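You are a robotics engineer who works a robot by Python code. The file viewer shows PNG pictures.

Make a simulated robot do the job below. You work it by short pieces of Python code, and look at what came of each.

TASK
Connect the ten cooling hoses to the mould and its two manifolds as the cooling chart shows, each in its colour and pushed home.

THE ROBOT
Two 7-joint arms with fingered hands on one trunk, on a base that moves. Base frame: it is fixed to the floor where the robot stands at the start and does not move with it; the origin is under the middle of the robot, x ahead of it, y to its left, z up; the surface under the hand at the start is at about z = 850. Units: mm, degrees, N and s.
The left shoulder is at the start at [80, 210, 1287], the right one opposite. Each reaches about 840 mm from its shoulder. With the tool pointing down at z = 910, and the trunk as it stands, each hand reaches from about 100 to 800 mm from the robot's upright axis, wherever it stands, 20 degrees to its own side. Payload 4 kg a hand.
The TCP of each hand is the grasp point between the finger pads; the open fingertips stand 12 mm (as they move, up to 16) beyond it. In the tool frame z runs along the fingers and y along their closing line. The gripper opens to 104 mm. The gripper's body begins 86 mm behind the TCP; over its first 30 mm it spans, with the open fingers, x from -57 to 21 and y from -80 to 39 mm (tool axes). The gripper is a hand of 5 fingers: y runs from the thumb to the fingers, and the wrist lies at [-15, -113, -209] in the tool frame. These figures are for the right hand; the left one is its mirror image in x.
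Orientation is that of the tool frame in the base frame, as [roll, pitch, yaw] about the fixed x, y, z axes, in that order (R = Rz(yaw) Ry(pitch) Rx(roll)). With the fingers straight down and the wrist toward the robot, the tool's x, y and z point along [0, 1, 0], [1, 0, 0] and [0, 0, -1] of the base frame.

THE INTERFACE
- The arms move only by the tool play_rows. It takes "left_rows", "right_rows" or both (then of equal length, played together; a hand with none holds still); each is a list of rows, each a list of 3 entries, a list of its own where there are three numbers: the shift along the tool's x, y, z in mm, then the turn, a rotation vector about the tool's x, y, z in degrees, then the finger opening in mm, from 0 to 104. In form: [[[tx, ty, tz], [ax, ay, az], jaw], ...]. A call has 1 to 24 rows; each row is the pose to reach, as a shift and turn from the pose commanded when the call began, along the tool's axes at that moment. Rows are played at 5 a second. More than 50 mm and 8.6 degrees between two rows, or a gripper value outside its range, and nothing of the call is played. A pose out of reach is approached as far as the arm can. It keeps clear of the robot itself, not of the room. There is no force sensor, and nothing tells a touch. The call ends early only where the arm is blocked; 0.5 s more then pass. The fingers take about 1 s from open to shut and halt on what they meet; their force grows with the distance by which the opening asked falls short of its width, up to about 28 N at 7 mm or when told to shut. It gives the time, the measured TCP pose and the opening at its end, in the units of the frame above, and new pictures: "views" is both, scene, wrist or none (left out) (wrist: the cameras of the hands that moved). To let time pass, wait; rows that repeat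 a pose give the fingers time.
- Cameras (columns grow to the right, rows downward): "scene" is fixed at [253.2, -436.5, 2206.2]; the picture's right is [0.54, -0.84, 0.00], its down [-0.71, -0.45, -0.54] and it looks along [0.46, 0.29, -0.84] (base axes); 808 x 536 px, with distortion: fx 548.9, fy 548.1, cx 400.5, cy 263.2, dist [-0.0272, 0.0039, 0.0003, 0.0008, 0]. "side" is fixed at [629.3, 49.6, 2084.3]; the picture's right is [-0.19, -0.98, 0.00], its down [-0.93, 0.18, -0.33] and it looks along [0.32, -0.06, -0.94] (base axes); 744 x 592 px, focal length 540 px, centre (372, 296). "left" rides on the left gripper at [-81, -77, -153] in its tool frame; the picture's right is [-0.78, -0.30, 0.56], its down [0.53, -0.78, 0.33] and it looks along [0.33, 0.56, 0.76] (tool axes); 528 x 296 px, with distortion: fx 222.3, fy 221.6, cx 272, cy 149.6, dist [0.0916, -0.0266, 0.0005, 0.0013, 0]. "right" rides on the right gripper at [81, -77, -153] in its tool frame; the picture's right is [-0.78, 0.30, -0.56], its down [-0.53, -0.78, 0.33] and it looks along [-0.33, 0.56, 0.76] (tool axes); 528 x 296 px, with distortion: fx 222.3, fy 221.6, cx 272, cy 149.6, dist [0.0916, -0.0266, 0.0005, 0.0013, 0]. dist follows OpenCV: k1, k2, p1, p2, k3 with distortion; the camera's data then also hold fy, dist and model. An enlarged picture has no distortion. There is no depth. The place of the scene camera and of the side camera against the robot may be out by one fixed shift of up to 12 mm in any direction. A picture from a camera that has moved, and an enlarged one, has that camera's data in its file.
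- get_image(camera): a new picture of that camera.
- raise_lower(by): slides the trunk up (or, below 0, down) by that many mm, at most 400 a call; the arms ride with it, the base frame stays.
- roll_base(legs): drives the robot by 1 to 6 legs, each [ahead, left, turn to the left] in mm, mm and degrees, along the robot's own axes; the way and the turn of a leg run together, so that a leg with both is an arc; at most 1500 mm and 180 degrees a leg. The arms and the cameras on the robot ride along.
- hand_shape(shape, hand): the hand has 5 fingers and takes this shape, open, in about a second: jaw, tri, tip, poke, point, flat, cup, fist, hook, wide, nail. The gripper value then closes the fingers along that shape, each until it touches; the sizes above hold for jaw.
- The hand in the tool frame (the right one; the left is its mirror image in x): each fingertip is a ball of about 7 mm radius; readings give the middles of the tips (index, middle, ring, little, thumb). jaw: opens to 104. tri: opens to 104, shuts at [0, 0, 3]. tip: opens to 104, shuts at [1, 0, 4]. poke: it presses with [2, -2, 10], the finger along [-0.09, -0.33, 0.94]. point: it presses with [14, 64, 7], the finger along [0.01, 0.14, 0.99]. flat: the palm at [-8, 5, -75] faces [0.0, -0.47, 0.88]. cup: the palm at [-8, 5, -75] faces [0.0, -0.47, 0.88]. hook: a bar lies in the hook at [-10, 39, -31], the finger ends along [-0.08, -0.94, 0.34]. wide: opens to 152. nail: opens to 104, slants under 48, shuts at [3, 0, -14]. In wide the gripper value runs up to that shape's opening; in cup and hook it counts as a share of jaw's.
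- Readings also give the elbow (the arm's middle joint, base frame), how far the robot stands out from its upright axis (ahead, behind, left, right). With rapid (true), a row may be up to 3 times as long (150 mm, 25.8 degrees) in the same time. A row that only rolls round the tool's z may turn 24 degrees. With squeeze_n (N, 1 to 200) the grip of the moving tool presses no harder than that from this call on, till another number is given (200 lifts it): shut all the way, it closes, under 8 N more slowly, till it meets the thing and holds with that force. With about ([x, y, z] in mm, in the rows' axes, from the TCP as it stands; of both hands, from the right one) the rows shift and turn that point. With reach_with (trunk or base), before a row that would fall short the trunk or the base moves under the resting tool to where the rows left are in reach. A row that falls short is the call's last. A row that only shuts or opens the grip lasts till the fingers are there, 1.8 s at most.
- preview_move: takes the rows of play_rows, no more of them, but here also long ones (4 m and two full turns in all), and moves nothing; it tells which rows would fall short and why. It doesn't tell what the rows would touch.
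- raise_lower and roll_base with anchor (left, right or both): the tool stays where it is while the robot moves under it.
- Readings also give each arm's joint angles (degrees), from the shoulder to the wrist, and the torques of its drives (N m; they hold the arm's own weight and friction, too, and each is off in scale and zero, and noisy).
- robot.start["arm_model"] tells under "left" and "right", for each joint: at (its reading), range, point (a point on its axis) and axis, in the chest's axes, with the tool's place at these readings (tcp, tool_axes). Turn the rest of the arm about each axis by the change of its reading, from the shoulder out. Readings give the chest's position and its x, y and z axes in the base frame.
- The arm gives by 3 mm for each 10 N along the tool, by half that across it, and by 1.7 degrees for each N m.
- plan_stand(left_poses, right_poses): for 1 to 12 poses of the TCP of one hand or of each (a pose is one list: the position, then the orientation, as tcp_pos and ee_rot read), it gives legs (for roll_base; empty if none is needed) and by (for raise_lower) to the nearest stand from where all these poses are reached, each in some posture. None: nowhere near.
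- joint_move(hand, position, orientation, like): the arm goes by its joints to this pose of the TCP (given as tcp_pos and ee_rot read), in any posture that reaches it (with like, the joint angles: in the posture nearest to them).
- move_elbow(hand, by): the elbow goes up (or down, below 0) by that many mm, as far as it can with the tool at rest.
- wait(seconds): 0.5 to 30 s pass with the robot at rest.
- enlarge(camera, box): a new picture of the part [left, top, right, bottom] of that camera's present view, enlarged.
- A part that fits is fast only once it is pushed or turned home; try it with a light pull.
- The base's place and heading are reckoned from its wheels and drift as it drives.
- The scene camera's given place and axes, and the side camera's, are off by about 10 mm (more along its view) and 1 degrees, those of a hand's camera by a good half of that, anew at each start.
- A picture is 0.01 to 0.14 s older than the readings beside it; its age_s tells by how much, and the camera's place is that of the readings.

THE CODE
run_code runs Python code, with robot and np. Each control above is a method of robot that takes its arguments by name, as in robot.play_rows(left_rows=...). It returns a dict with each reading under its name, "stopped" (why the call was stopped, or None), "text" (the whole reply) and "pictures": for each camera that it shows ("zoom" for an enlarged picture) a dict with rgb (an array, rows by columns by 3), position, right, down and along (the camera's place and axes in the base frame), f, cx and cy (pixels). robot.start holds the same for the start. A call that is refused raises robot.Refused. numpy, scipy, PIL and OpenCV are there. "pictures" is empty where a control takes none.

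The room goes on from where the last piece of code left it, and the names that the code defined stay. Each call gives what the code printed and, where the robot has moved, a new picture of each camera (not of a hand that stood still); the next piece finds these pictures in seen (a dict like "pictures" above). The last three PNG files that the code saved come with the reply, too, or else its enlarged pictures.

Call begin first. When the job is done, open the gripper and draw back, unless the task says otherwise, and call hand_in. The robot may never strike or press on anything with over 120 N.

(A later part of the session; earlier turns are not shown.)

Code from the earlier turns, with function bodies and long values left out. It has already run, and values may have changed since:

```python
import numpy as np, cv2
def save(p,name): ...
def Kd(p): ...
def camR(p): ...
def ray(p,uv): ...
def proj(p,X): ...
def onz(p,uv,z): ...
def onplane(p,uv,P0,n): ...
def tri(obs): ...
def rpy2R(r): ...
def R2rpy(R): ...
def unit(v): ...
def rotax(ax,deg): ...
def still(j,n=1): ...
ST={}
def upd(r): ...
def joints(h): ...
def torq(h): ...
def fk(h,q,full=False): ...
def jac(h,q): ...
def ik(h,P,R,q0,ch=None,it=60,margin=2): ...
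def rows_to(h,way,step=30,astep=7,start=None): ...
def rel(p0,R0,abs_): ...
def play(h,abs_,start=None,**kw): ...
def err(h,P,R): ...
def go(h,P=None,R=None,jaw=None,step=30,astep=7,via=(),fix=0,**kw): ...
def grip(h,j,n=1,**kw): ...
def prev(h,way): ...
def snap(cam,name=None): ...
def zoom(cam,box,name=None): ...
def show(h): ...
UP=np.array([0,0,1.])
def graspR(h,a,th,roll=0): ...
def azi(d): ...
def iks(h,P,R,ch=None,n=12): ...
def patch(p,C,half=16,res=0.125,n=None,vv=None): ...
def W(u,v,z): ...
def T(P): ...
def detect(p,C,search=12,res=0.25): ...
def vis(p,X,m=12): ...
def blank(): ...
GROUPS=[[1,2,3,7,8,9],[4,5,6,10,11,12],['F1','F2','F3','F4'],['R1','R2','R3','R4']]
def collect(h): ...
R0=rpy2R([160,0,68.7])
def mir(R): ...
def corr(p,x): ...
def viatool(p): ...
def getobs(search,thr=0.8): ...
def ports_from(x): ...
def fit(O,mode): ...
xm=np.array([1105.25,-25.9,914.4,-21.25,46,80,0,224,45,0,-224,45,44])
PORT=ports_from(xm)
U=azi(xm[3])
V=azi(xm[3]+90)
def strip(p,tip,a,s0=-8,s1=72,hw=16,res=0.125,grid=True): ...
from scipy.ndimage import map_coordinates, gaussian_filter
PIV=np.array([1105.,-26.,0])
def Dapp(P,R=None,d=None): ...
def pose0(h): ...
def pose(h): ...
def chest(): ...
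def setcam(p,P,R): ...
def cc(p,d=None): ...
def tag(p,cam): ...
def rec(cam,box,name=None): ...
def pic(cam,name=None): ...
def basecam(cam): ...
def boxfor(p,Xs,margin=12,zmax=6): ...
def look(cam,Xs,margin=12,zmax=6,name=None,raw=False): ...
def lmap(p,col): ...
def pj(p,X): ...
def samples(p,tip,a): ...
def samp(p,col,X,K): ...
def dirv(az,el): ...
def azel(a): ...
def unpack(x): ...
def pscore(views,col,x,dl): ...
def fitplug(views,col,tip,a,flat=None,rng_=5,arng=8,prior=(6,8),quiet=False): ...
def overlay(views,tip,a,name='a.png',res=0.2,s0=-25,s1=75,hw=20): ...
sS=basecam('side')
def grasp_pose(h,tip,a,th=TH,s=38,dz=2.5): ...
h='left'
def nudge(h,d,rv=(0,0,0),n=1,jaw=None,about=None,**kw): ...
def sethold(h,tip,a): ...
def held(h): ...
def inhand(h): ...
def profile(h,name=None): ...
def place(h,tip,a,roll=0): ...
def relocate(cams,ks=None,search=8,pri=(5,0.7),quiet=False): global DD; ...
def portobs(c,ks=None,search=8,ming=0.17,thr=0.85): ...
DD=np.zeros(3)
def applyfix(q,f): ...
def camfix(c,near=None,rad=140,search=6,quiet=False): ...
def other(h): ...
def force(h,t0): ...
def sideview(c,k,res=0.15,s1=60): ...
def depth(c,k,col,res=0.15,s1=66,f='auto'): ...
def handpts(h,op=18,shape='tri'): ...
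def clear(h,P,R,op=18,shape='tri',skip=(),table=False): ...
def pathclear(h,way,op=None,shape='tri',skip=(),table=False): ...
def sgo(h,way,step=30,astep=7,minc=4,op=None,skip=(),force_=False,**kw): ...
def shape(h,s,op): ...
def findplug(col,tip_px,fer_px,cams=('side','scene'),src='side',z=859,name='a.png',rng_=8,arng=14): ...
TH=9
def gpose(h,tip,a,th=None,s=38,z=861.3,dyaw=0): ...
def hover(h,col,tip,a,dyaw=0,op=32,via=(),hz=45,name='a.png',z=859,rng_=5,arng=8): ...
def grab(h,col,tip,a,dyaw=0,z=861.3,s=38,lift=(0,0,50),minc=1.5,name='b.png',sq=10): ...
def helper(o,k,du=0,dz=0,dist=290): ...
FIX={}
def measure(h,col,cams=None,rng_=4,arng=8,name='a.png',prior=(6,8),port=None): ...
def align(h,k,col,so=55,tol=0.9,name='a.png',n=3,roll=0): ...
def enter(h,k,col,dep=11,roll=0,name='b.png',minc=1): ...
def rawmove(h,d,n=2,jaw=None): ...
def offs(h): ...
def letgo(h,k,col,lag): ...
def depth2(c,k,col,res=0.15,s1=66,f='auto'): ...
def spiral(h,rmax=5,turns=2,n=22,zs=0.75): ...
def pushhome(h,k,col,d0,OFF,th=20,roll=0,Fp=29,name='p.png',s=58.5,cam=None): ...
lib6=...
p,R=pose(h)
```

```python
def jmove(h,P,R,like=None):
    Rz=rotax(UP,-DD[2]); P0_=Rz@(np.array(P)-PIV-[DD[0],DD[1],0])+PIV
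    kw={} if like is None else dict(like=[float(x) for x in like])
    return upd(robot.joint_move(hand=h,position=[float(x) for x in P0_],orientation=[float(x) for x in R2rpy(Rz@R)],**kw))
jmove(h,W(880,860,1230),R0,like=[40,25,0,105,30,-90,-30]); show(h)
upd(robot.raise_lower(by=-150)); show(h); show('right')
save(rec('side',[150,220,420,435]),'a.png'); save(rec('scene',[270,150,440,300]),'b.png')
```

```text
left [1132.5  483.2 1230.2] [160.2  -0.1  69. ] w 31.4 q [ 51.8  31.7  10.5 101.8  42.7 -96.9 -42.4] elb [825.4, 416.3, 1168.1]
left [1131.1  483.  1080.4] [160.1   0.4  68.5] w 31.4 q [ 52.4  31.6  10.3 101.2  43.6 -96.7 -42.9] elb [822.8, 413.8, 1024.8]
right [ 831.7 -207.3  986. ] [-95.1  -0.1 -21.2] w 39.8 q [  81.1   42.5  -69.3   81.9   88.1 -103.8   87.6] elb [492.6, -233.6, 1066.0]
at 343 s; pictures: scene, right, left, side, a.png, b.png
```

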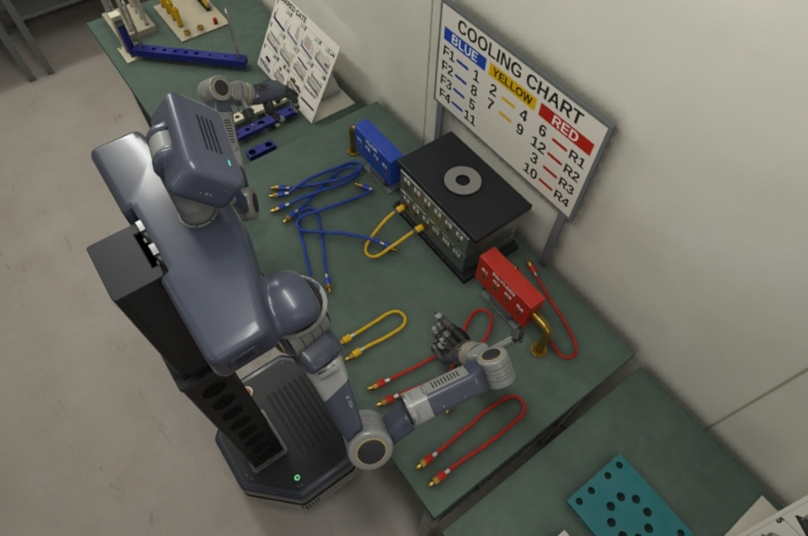

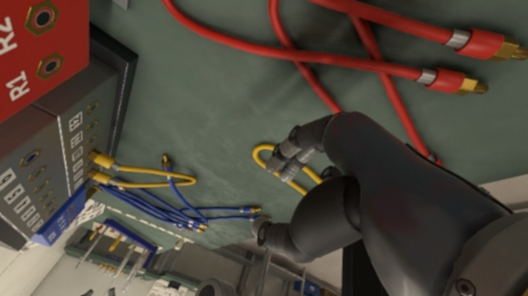

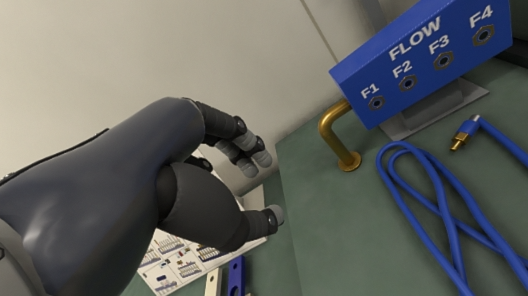

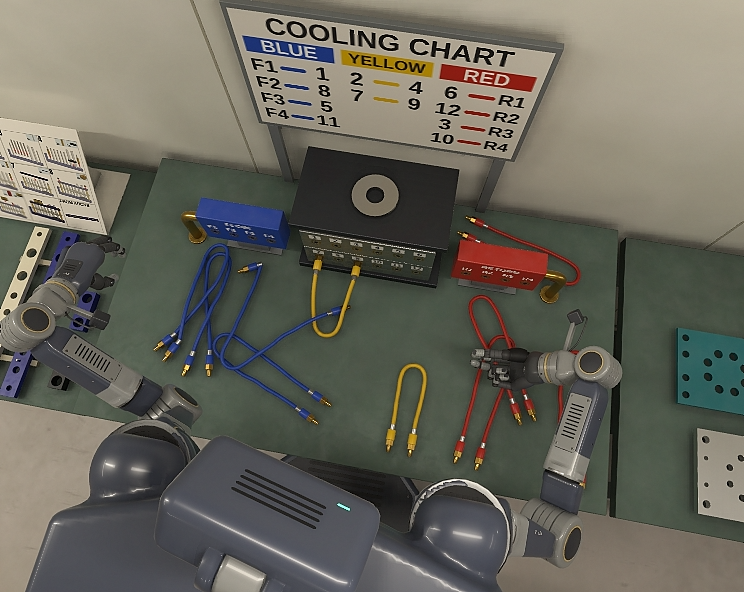

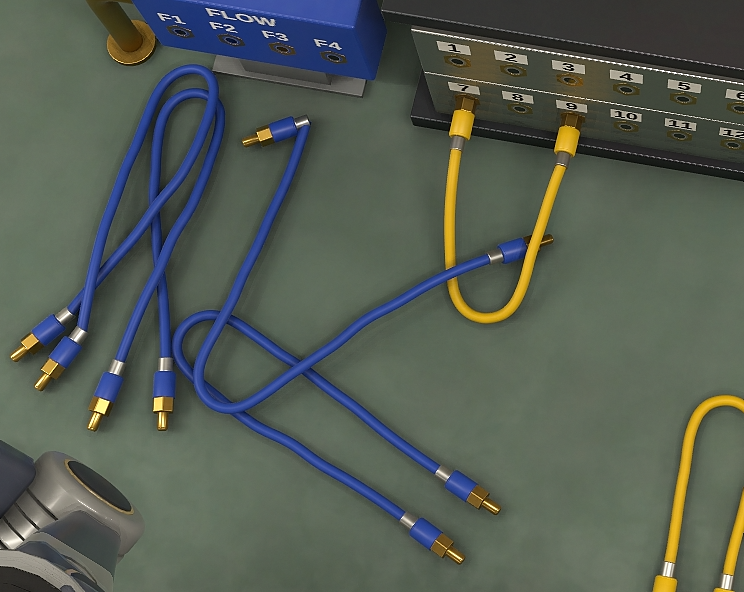

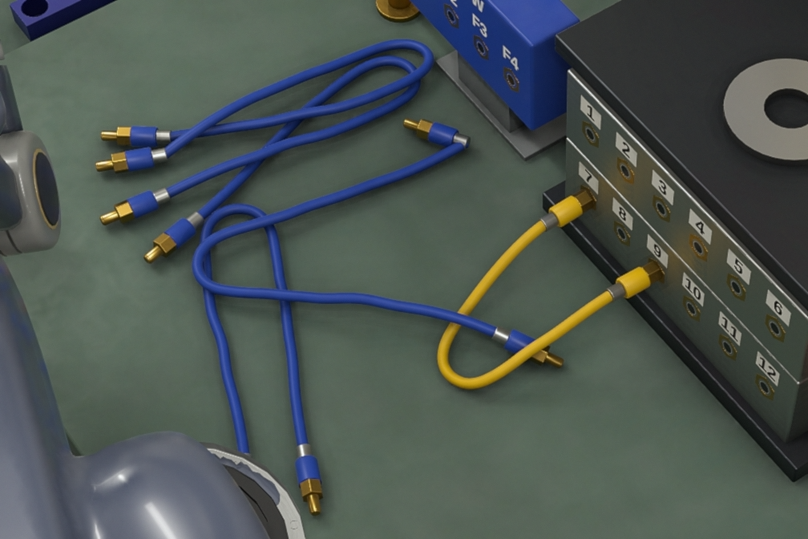

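```python
tA,aA=findplug('blue',(238,271),(260,264),name='a.png')
b=basecam('side'); t=onz(b,(350,306),859); f=onz(b,(330,313),866); aB=unit(t-f)
vs=[look(c,[t+aB*15,t-aB*70],margin=6) for c in('side','scene')]
tB,aB=fitplug(vs,'blue',(t+f)/2+aB*27.5,aB,rng_=8,arng=12,prior=(8,10)); overlay(vs,tB,aB,'b.png',hw=24)
for dy in(0,10,20):
    P,R=gpose(h,tA-aA*76,-aA,dyaw=dy); print(dy,T(P),clear(h,P,R,32),clear(h,P+UP*45,R,32))
```

```text
plug tip [985.4 689.8 857.6] az 121.2 el 0.1 sd [0.2 0.2 0.3 0.3 0.4] [('side', 57, 0.08), ('scene', 47, 0.06)]
plug tip [949.2 402.7 853.3] az -56.4 el -15.3 sd [0.1 0.1 0.3 0.4 0.8] [('side', 43, 0.12), ('scene', 52, 0.07)]
0 [1004.8  657.8  861.3] (-9.0, 'Fstand') (-8.0, 'Fstand')
10 [1004.8  657.7  861.3] (-8.0, 'Fstand') (-7.2, 'Fstand')
20 [1004.7  657.7  861.3] (-5.1, 'Fstand') (-4.1, 'Fstand')
at 343 s; pictures: a.png, b.png
```

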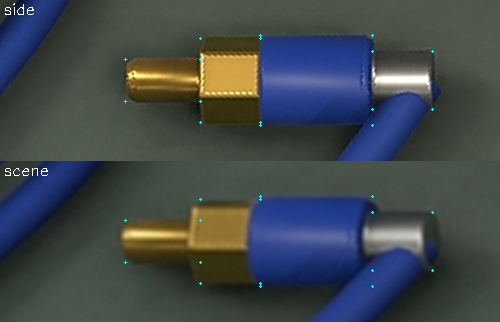

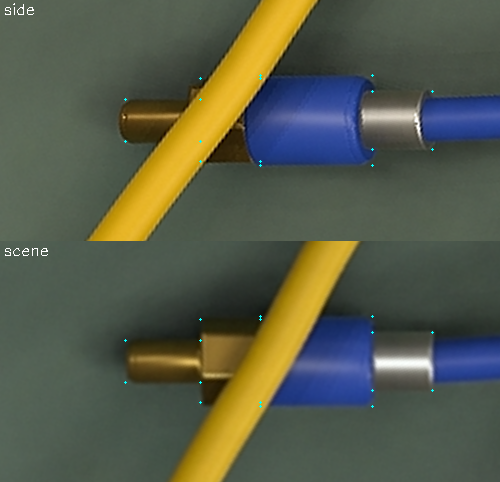

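```python
def hosept(col,X,rad=16,cam='side',z=None,name=None):
    X=np.array(X,float); q=look(cam,[X+W(30,30,0),X-W(30,30,0),X+W(30,-30,0),X-W(30,-30,0)],margin=2)
    for it in range(3):
        s=np.arange(-rad,rad+.1,0.5); gu,gv=np.meshgrid(s,s); G=X+gu.reshape(-1,1)*U+gv.reshape(-1,1)*V
        uv=pj(q,G); L=map_coordinates(lmap(q,col),[uv[:,1],uv[:,0]],order=1); m=(L>0.5)&(np.hypot(gu,gv).ravel()<rad)
        if m.sum()<20: raise RuntimeError('no hose')
        X=G[m].mean(0); w,vec=np.linalg.eigh(np.cov(G[m][:,:2].T)); d=np.r_[vec[:,1],0]
    print('hose',T(X),'az %.0f'%(((azel(d)[0]-xm[3]+180)%360)-180),'width %.1f'%(np.sqrt(12*w[0])))
    return X,d
def azT(d): return ((azel(d)[0]-xm[3]+180)%360)-180
def tdir(az): return azi(xm[3]+az)
def pinchhose(h,X,d,z=860.5,op=28,sq=5,via=(),th=3,minc=2):
    P,R=gpose(h,X+d*38,d,th=th,z=z)
    sgo(h,list(via)+[(P+UP*45,R,op)],minc=minc); sgo(h,[(P+UP*10,R)],step=15,minc=minc); go(h,P,R,step=4)
    grip(h,0,3,squeeze_n=sq); print('  hose width',ST[h+'_gripper_width'],[ST[h+'_fingertips'][i] for i in(0,1,4)],T(pose(h)[0]))
X,d=hosept('blue',onz(sS,(247,302),854.5))
if d@U<0: d=-d
pinchhose(h,X,d,via=[(W(900,700,1000),graspR(h,tdir(-50),5))])
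nudge(h,W(-40,-20,5),n=5); nudge(h,W(-45,-30,0),n=5); print(ST[h+'_gripper_width'])
```

```text
hose [915.9 650.4 854.5] az 172 width 9.4
  hose width 9.0 [[-9.9, 9.9, 3.9], [9.3, 10.3, 2.5], [-0.5, -13.0, 2.3]] [916.  651.1 862.2]
0.1
at 353 s; pictures: scene, left, side, 805_zoom.png
```

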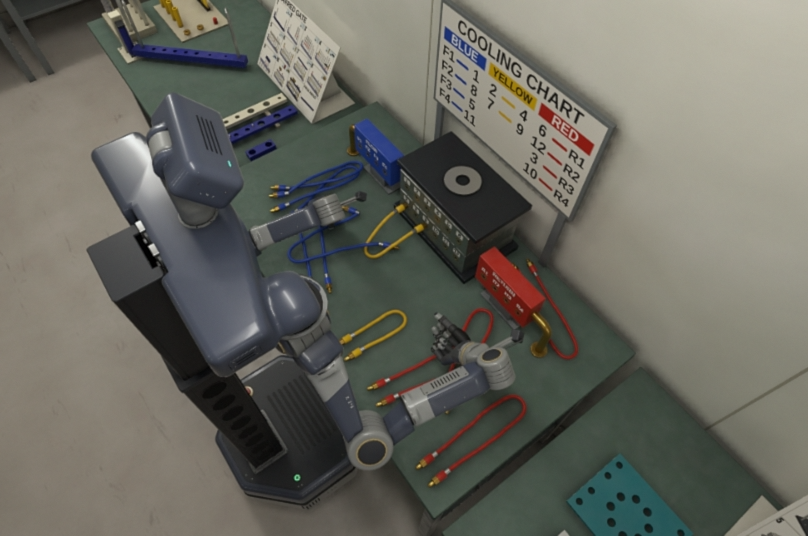

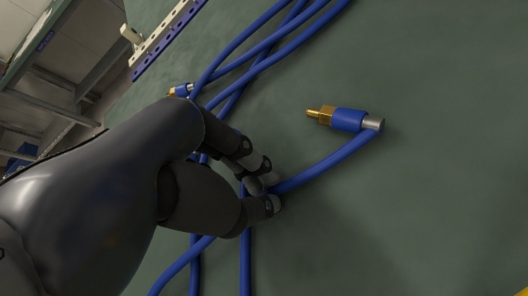

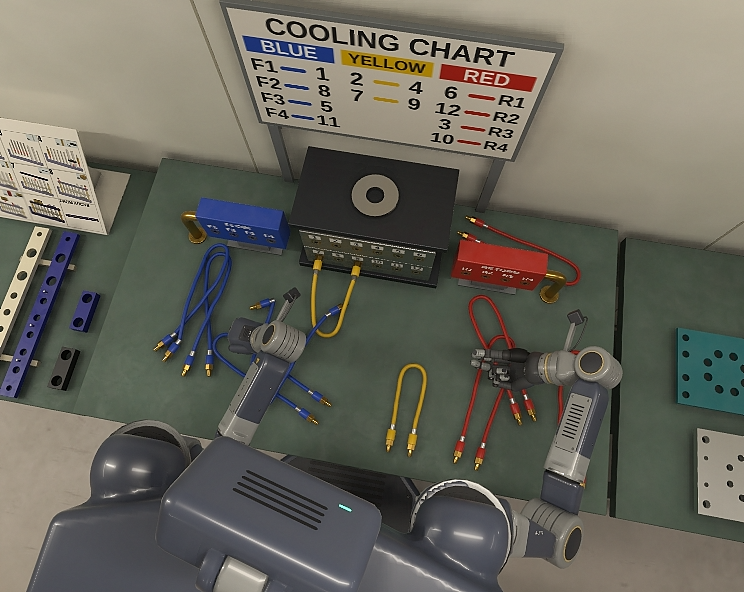

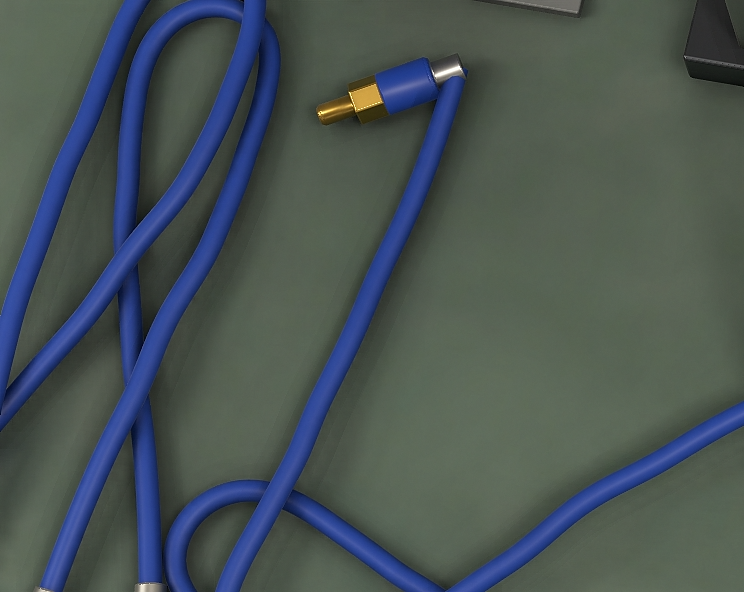

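```python
grip(h,26,2); nudge(h,W(0,0,70),n=4)
sgo(h,[(W(830,690,990),graspR(h,tdir(-60),5),28)])
tA,aA=findplug('blue',(251,308),(272,301),name='a.png',rng_=12)
mid=tA-aA*31
P,R=gpose(h,mid-aA*38,-aA,th=4,z=860.8)
print(azT(aA),prev(h,[(P+UP*40,R,None),(P,R,None),(P+UP*10,rotax(UP,-65)@R,None),(P+UP*10,rotax(UP,-125)@R,None)]).split('\n')[0])
save(look('side',[mid+W(50,50,0),mid-W(50,50,0)]),'b.png')
```

```text
plug tip [903.4 638.4 859. ] az 121.0 el 0.1 sd [0.1 0.1 0.1 0.2 0.3] [('side', 56, 0.09), ('scene', 46, 0.12)]
121.02491467843936 every row is in reach
at 357 s; pictures: scene, left, side, a.png, b.png
```

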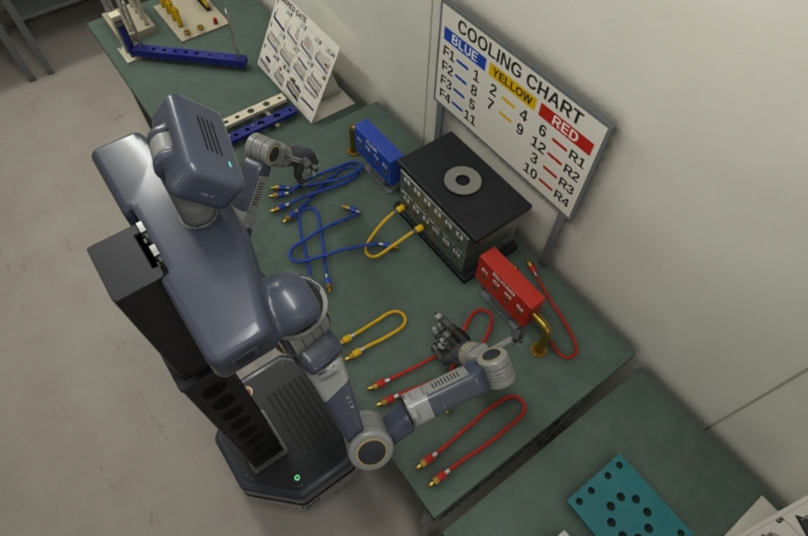

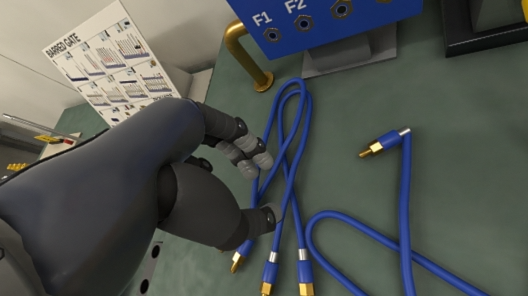

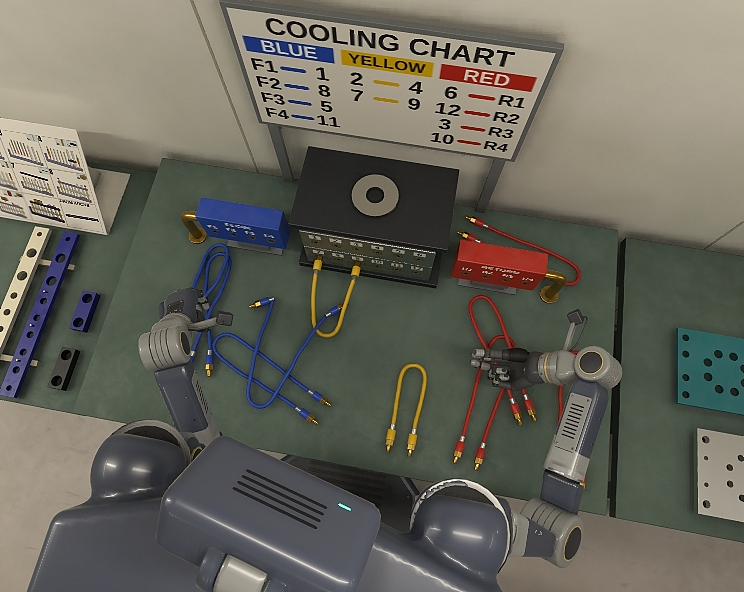

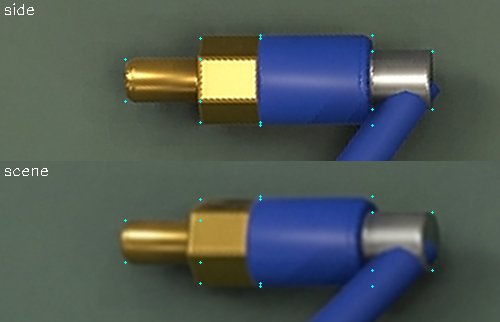

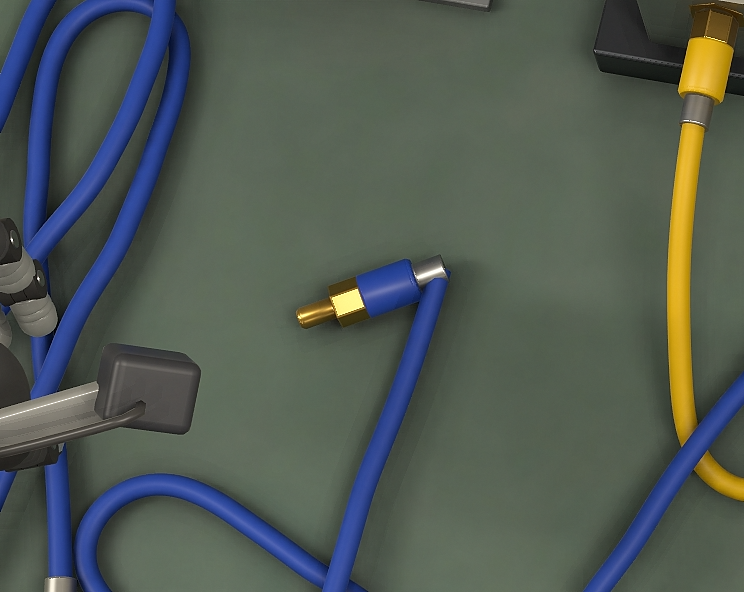

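```python
sgo(h,[(P+UP*40,R,28)]); sgo(h,[(P+UP*10,R)],step=15); go(h,P,R,step=4)
grip(h,0,3,squeeze_n=8); print(ST[h+'_gripper_width'])
E=tA-aA*61.5; way=[]
for i in range(0,6):
    Q=rotax(UP,-125*i/5); way.append((E+Q@(P-E)+W(-45,10,0)*i/5+UP*(7 if i<5 else 1),Q@R))
sgo(h,way,step=10,astep=7); print(ST[h+'_gripper_width'])
grip(h,27,2); nudge(h,W(0,0,70),n=5); show(h)
Xb,db=hosept('blue',onz(sS,(298,348),857))
```

```text
14.8
13.8
left [1071.7  218.   930. ] [179.8   4.  -25.1] w 26.6 q [  24.9   37.3  -13.7   69.7   47.4 -115.2  -90. ] elb [866.9, 361.5, 1036.4]
Traceback (most recent call last):
  File "code71", line 9, in <module>
    Xb,db=hosept('blue',onz(sS,(298,348),857))
          ~~~~~~^^^^^^^^^^^^^^^^^^^^^^^^^^^^^^
  File "code69", line 7, in hosept
    if m.sum()<20: raise RuntimeError('no hose')
                   ^^^^^^^^^^^^^^^^^^^^^^^^^^^^^
RuntimeError: no hose
at 371 s; pictures: scene, left, side, 834_zoom.png
```

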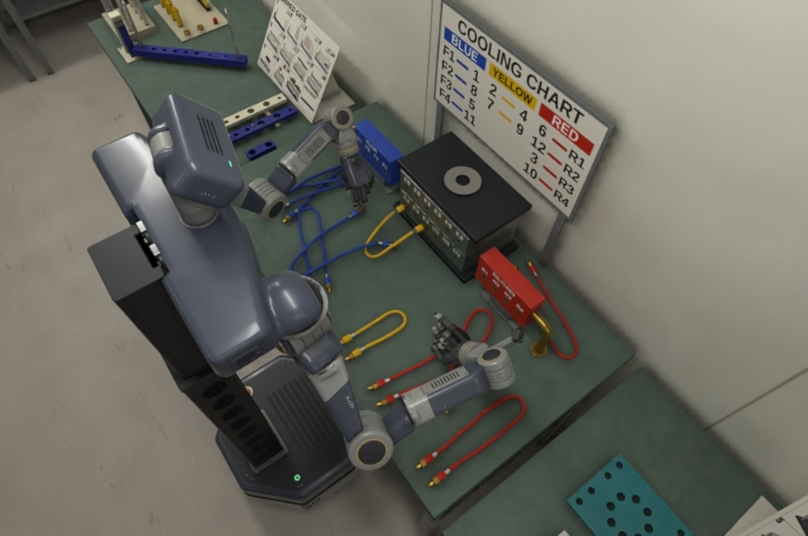

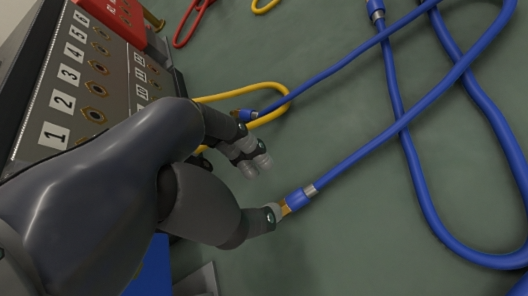

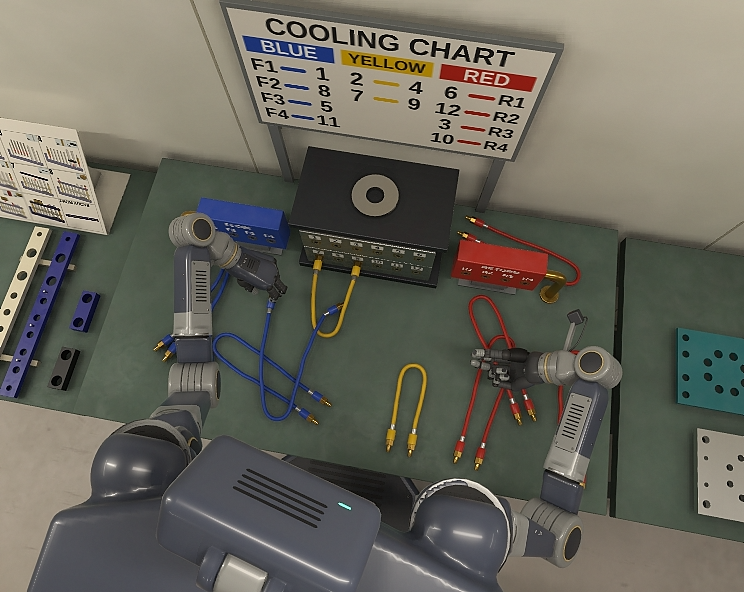

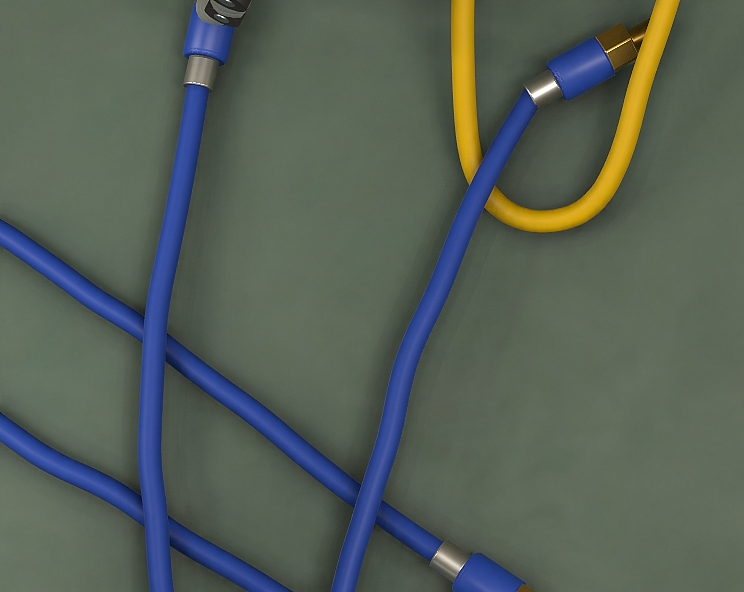

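```python
p,R=pose(h)
sgo(h,[(W(880,620,980),R),(W(860,640,980),graspR(h,tdir(-90),5)),(W(860,620,960),graspR(h,tdir(-5),TH),32)])
b=basecam(h); tip=E+W(-45,10,0)+tdir(-4)*61.5; tip[2]=859
tip,a_=hover(h,'blue',tip,tdir(-4),rng_=10,arng=14,name='c.png')
ok=grab(h,'blue',tip,a_,lift=(0,0,60))
def approach(h,k,col,via=(),so=72,hkw={},sq=15,**kw):
    o=other(h); FIX.clear()
    grip(h,0,2,squeeze_n=sq)
    sgo(h,list(via)+[place(h,PORT[k]-U*so,U)],step=15,astep=6)
    sgo(o,[helper(o,k,**hkw)])
    measure(h,col,port=k,arng=12,**kw)
if ok: approach(h,'F4','blue')
```

```text
plug tip [955.6 591.3 859. ] az 1.4 el -0.0 sd [0.1 0.1 0.1 0.3 0.3] [('left', 60, 0.13)]
  at [917.1 590.4 863.8] err [-0.  -0.1 -2.5]
  width 14.5 14.0 [[-9.1, 14.1, 3.4], [7.7, 13.9, 4.9], [-0.2, -14.3, 3.2]]
  fix left [ 1.9 -0.1  0.4] [-0.03, -0.07, -0.03] [('F4', 0.81)] res 0.02
  fix right [ 0.5 -0.5 -1.9] [0.06, 0.0, -0.09] [(1, 0.87), ('F3', 0.73)] res 0.08
plug tip [969.2 601.3 960. ] az 0.3 el 3.5 sd [0.  0.2 0.3 0.5 0.7] [('left', 48, 0.13), ('right', 37, 0.12)]
   sleeve mid in tool [-3.5  0.1  4.6] tilt 5.3 yaw 0.3 w 13.9
   tip-port [-70.3   0.8   0.6]
at 389 s; pictures: scene, right, left, side, c.png, b.png, a.png
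```

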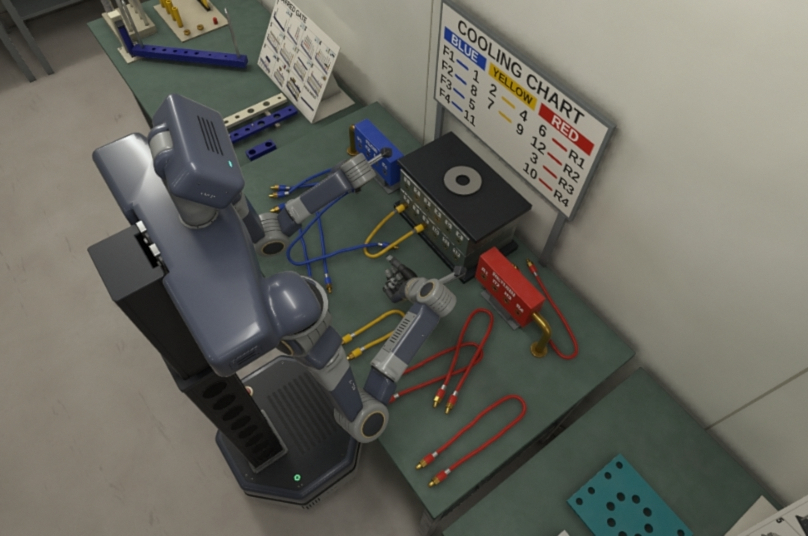

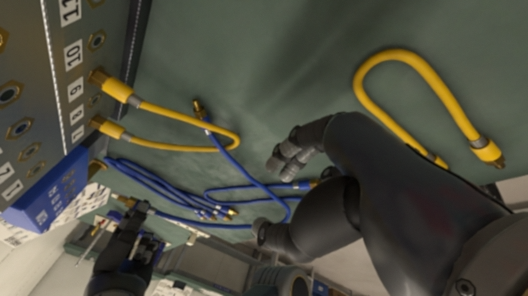

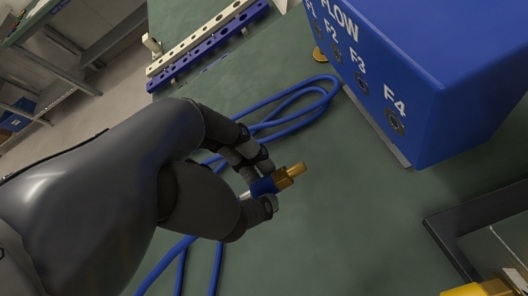

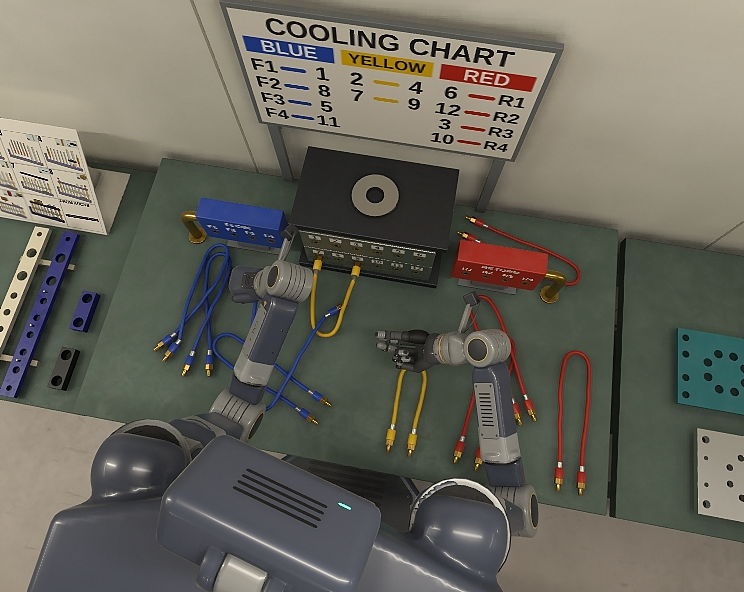

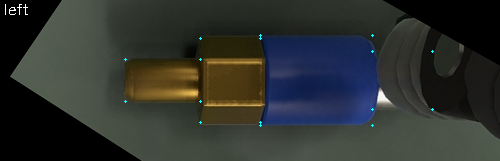

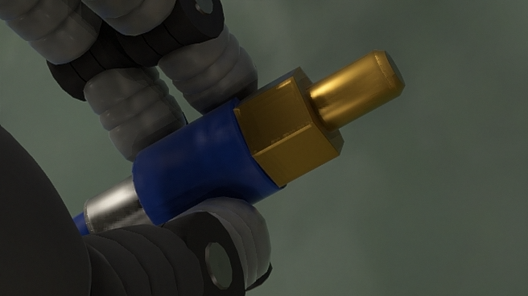

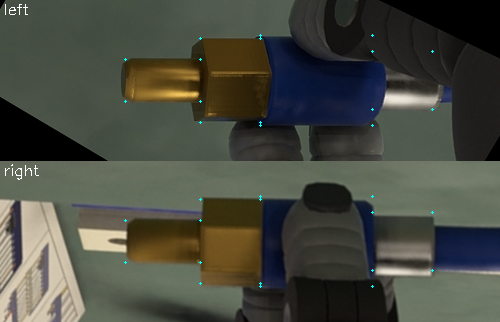

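```python
rowsim=[]
for c in('left','right'):
    q=applyfix(look(c,[PORT[k] for k in GROUPS[2]],margin=14),FIX[c]); ims=[]
    for k in GROUPS[2][::-1]:
        im=patch(q,PORT[k],res=0.2); d=detect(q,PORT[k],search=5); cv2.circle(im,(80,80),27,(0,255,0),1); ims.append(im)
        print(c,k,None if d is None else (round(d[1],2),T(d[2]-PORT[k])),round(float(unit(PORT[k]-q['position'])@U),2))
    rowsim.append(np.hstack(ims))
save(np.vstack(rowsim),'a.png')
```

```text
left F4 (0.74, array([ 0. ,  0. , -0.1])) 0.26
left F3 (0.83, array([-0. , -0.1, -0.5])) 0.23
left F2 (0.73, array([ 0. ,  0. , -0.9])) 0.21
left F1 (0.73, array([-0. ,  0.2, -1.4])) 0.18
right F4 (0.22, array([ 0. , -2.3, -3.1])) 0.22
right F3 (0.68, array([-0. , -0.1, -0.1])) 0.2
right F2 (0.64, array([-0. , -0.2,  0.1])) 0.19
right F1 (0.77, array([ 0. , -0.1,  0.2])) 0.17
at 389 s; pictures: a.png
```

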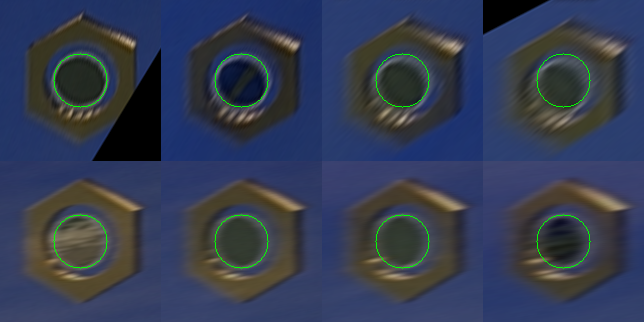

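```python
detect_hole=detect
def detect_hex(p,C,col,search=6,res=0.25):
    half=search+16; C=np.array(C)-U*0.3
    uv0=proj(p,C); H,Wd=p['rgb'].shape[:2]
    if not(8<uv0[0]<Wd-8 and 8<uv0[1]<H-8): return None
    im=patch(p,C,half,res).astype(np.float32); S_=im.sum(2)+25
    g=((im[...,2]-im[...,0])/S_ if col=='blue' else (im[...,0]-1.35*im[...,1])/S_).astype(np.float32)
    s=np.arange(-14,14+1e-6,res); gx,gy=np.meshgrid(s,s); rr=np.hypot(gx,gy)
    hx=np.maximum(abs(gx),abs(gx)*0.5+abs(gy)*0.866)
    t=cv2.GaussianBlur((hx>11.0).astype(np.float32),(0,0),0.5/res); mk=((rr>8.3)&(hx<13.5)).astype(np.float32)
    m=np.nan_to_num(cv2.matchTemplate(g,t,cv2.TM_CCOEFF_NORMED,mask=mk),nan=-1,posinf=-1,neginf=-1); m[m>1.001]=-1
    iy,ix=np.unravel_index(m.argmax(),m.shape)
    if not(0<iy<m.shape[0]-1 and 0<ix<m.shape[1]-1): return None
    sub=lambda a,b,c:0.5*(a-c)/(a-2*b+c)
    x=(ix+sub(*m[iy,ix-1:ix+2]))*res+14-half; y=(iy+sub(*m[iy-1:iy+2,ix]))*res+14-half
    X=C+U*0.3-x*V-y*UP; uv=proj(p,X)
    if not(10<uv[0]<Wd-10 and 10<uv[1]<H-10): return None
    return uv,float(m.max()),X
def detect(p,C,search=12,res=0.25):
    v=np.array(C)@V
    if v>560: return detect_hex(p,C,'blue',search)
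    if v<200: return detect_hex(p,C,'red',search)
    return detect_hole(p,C,search,res)
for c in('left','right'):
    q=applyfix(look(c,[PORT[k] for k in GROUPS[2]],margin=14),FIX[c])
    for k in GROUPS[2][::-1]:
        d=detect(q,PORT[k],search=5); print(c,k,None if d is None else (round(d[1],2),T(d[2]-PORT[k])))
k='F4'
if align(h,k,'blue',so=60): d,lag=enter(h,k,'blue')
```

```text
left F4 (0.87, array([-0. , -0.7,  1.6]))
left F3 (0.93, array([-0. , -1.3,  1.3]))
left F2 (0.86, array([ 0. , -1.2,  1. ]))
left F1 (0.89, array([ 0. , -1.5,  0.3]))
right F4 (0.96, array([-0. , -1.7,  0.6]))
right F3 (0.94, array([-0. , -2. ,  0.6]))
right F2 (0.93, array([ 0. , -2.1,  0.8]))
right F1 (0.89, array([-0. , -2.3,  1. ]))
  fix left [ 1.2 -0.3  0. ] [-0.03, -0.04, -0.03] [('F4', 0.83)] res 0.02
  fix right [ 0.8 -0.7 -0.7] [-0.02, 0.09, 0.11] [(1, 0.86), ('F1', 0.89), ('F2', 0.92), ('F3', 0.94), ('F4', 0.95)] res 0.18
plug tip [979.6 600.6 960.1] az 0.1 el -0.6 sd [0.1 0.1 0.2 0.4 0.5] [('left', 47, 0.11), ('right', 40, 0.11)]
   sleeve mid in tool [-1.6  0.   4.6] tilt 6.1 yaw 0.5 w 13.9
   tip-port [-59.9   0.2   0.7]
  clear (12.0, 'F')
plug tip [1035.1  600.5  959.8] az -0.5 el -0.6 sd [0.9 1.4 0.5 1.7 0.6] [('right', 14, 0.05)]
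  gap 4.4 dz -0.4
  enter [(np.float64(7.4), 7.3, 0, -1, 1), (np.float64(11.4), 8.1, 5, -2, 3), (np.float64(14.4), 12.4, 5, -2, 2), (np.float64(16.4), 14.1, 7, -1, 2), (np.float64(18.4), 15.1, 9, -1, 2), (np.float64(20.4), 16.0, 13, -2, 2)] depth 10.4
at 396 s; pictures: scene, left, side, a.png, b.png
```

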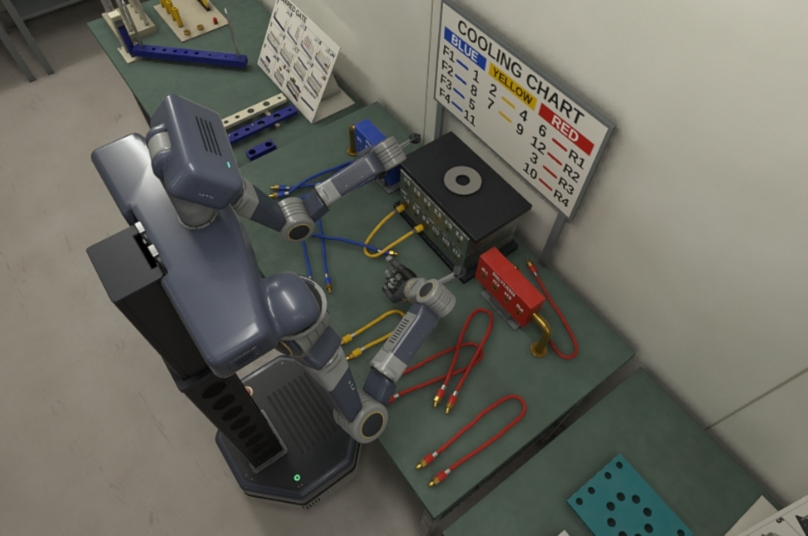

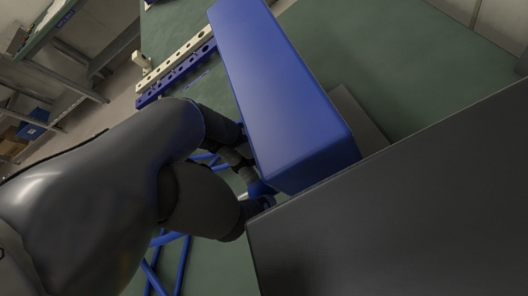

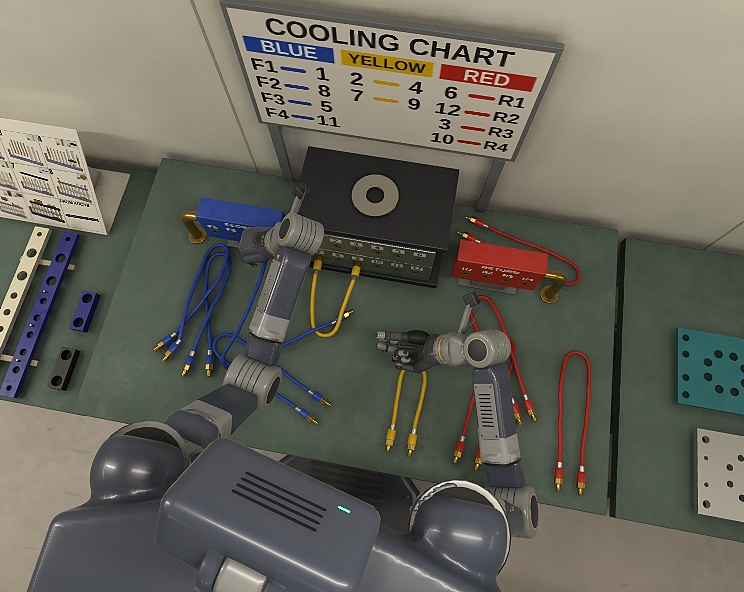

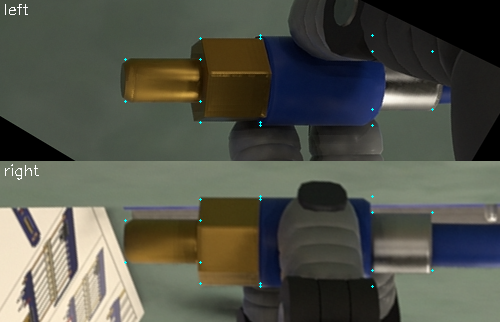

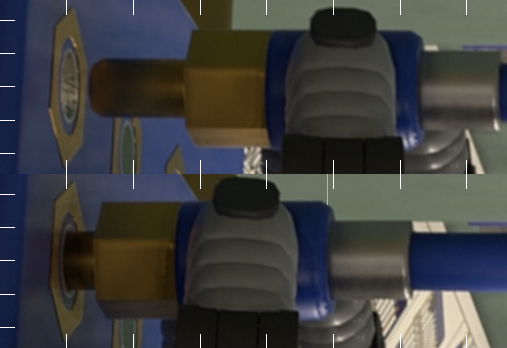

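```python
import inspect
_dh=detect_hex
def detect_hex2(p,C,col,search=6,res=0.25):
    r=_dh(p,np.array(C)+U*0.35,col,search,res)
    if r is None: return None
    X=r[2]-U*0.35; return proj(p,X),r[1],X
def detect(p,C,search=12,res=0.25):
    v=np.array(C)@V
    if v>560: return detect_hex2(p,C,'blue',search)
    if v<200: return detect_hex2(p,C,'red',search)
    return detect_hole(p,C,search,res)
OFF=offs(h); print(T(OFF))
d=letgo(h,k,'blue',lag)
if d>6: d=pushhome(h,k,'blue',d,OFF)
```

```text
[ 1.4 -0.3 -0. ]
  released depth 10.9
  pinch err [0.6 0.2 1.2] w 6.4 [[-1.5, 7.2, 3.8], [-0.9, -13.7, 2.1]] [ 0.3 -1.7  1.1]
   [('push', 16.4, 5.9, [27.0, -3.0, 3.0], np.float64(10.1)), ('wig', 7.5, [22.0, -3.0, 4.0]), ('push', 17.9, 7.8, [25.0, -5.0, 5.0], np.float64(10.7)), ('wig', 10.1, [20.0, -2.0, 5.0]), ('push', 21.6, 10.6, [27.0, -3.0, 5.0], np.float64(15.0))] [[-0.7, 6.2, 4.3], [3.0, -10.1, 2.1]]
  DEPTH F4 16.0 15.5
at 427 s; pictures: scene, left, side, p.png
```

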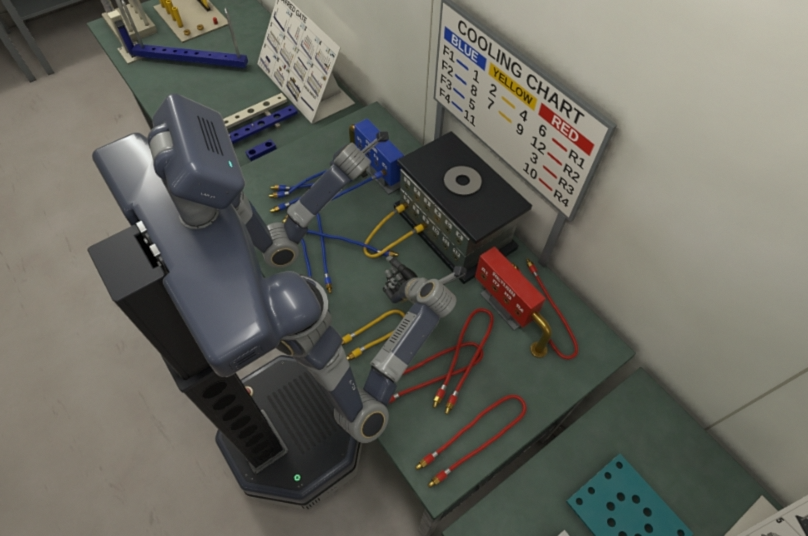

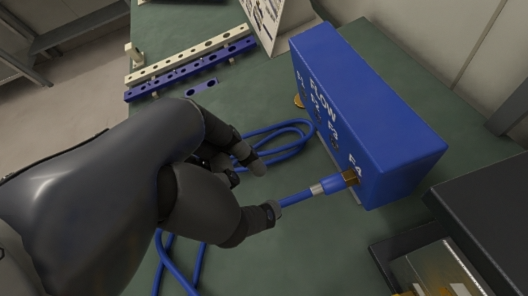

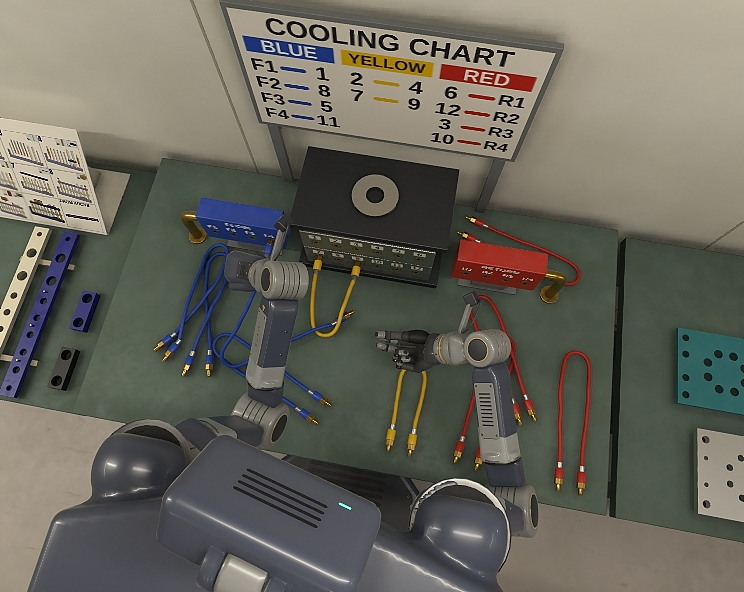

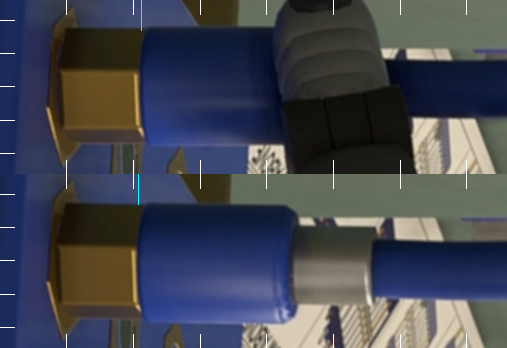

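```python
lib6=lib6.replace("rmax=4.5+rnd*0.7","rmax=5.5+rnd*0.5"); open('lib6.py','w').write(lib6); exec(lib6)
sgo(h,[(W(860,760,1040),graspR(h,tdir(-60),10))]); shape(h,'tri',28)
sgo('right',[helper('right',11,dist=260)])
save(rec('side',[230,260,400,395]),'a.png'); save(rec('scene',[320,195,455,285]),'b.png')
```

```text
at 435 s; pictures: scene, right, left, side, a.png, b.png
```

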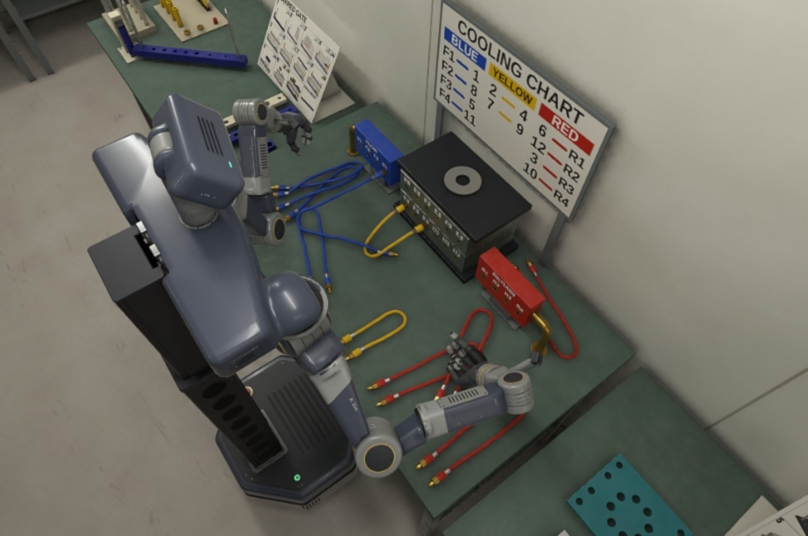

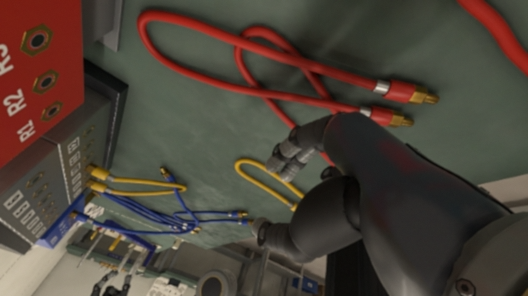

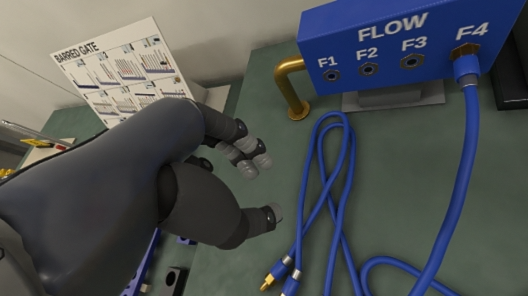

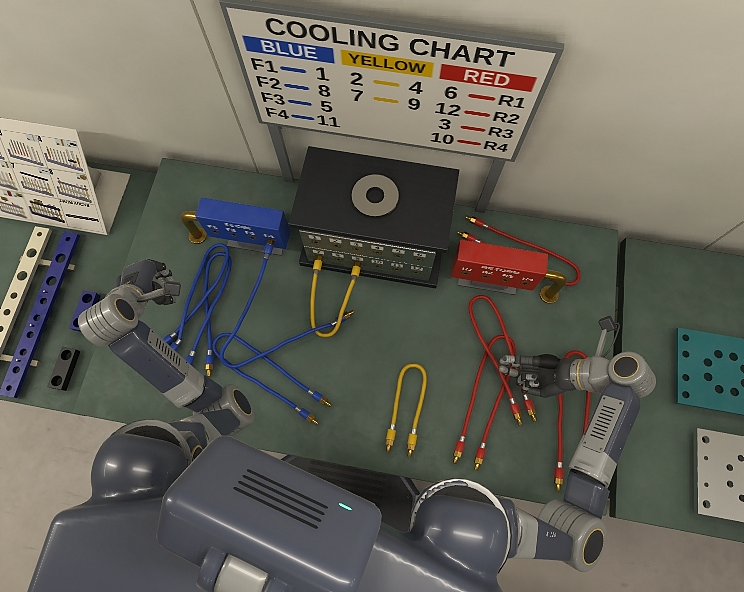

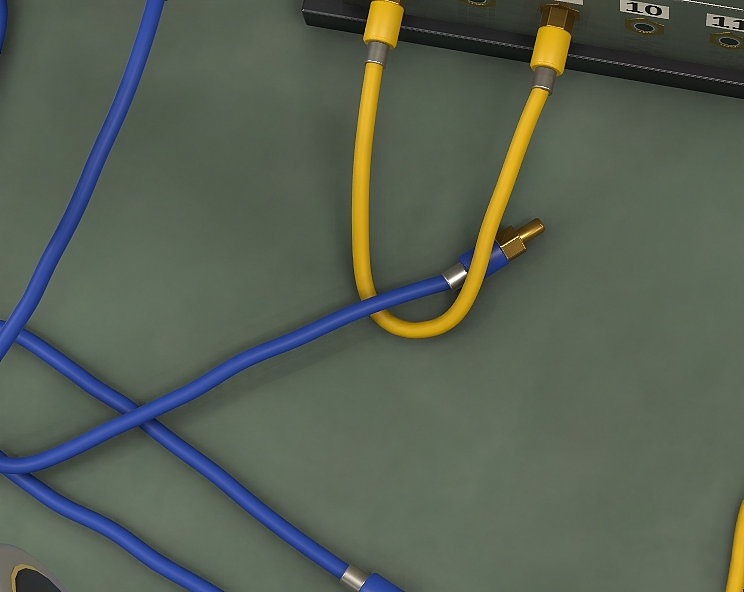

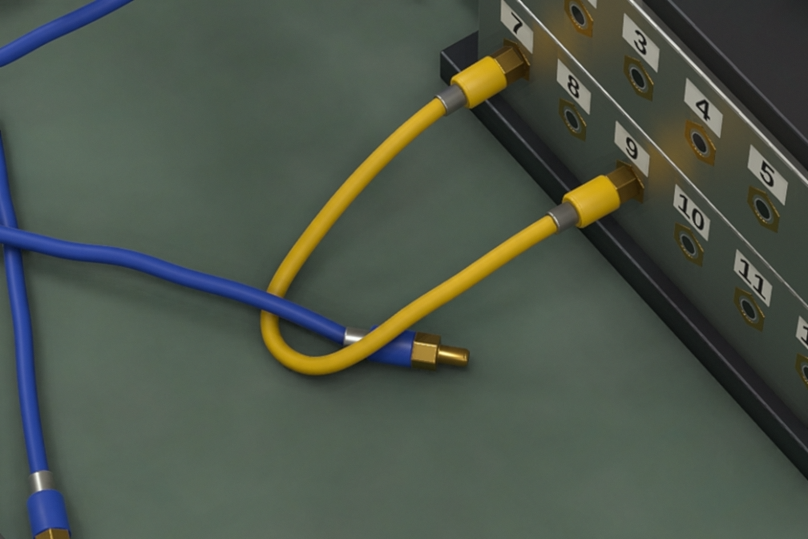

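```python
def hose3d(col,X,cams=('side','scene'),rad=14):
    X=np.array(X,float)
    for it in range(2):
        pl=[]
        for c in cams:
            Xi,d=hosept(col,X,rad,c); o=basecam(c)['position']; n=unit(np.cross(Xi-o,d)); pl.append((n,n@o,d,Xi))
        d=unit(np.cross(pl[0][0],pl[1][0])); A=np.array([pl[0][0],pl[1][0],pl[0][2]]); X=np.linalg.solve(A,[pl[0][1],pl[1][1],pl[0][2]@pl[0][3]])
    print('hose3d',T(X),T(d*10)); return X,pl[0][2]
X,d=hose3d('blue',onz(sS,(297,336),865)); blank()
if d@V>0: d=-d
print(azT(d))
```

```text
hose [850.2 507.9 865. ] az 125 width 9.0
hose [850.9 508.3 865. ] az 124 width 10.4
hose [849.6 507.4 867.6] az 125 width 9.0
hose [849.7 507.4 867.6] az 124 width 10.4
hose3d [849.5 507.4 867.9] [ 5.8 -8.2 -0.3]
-55.30003570887179
at 435 s; pictures: z.png
```

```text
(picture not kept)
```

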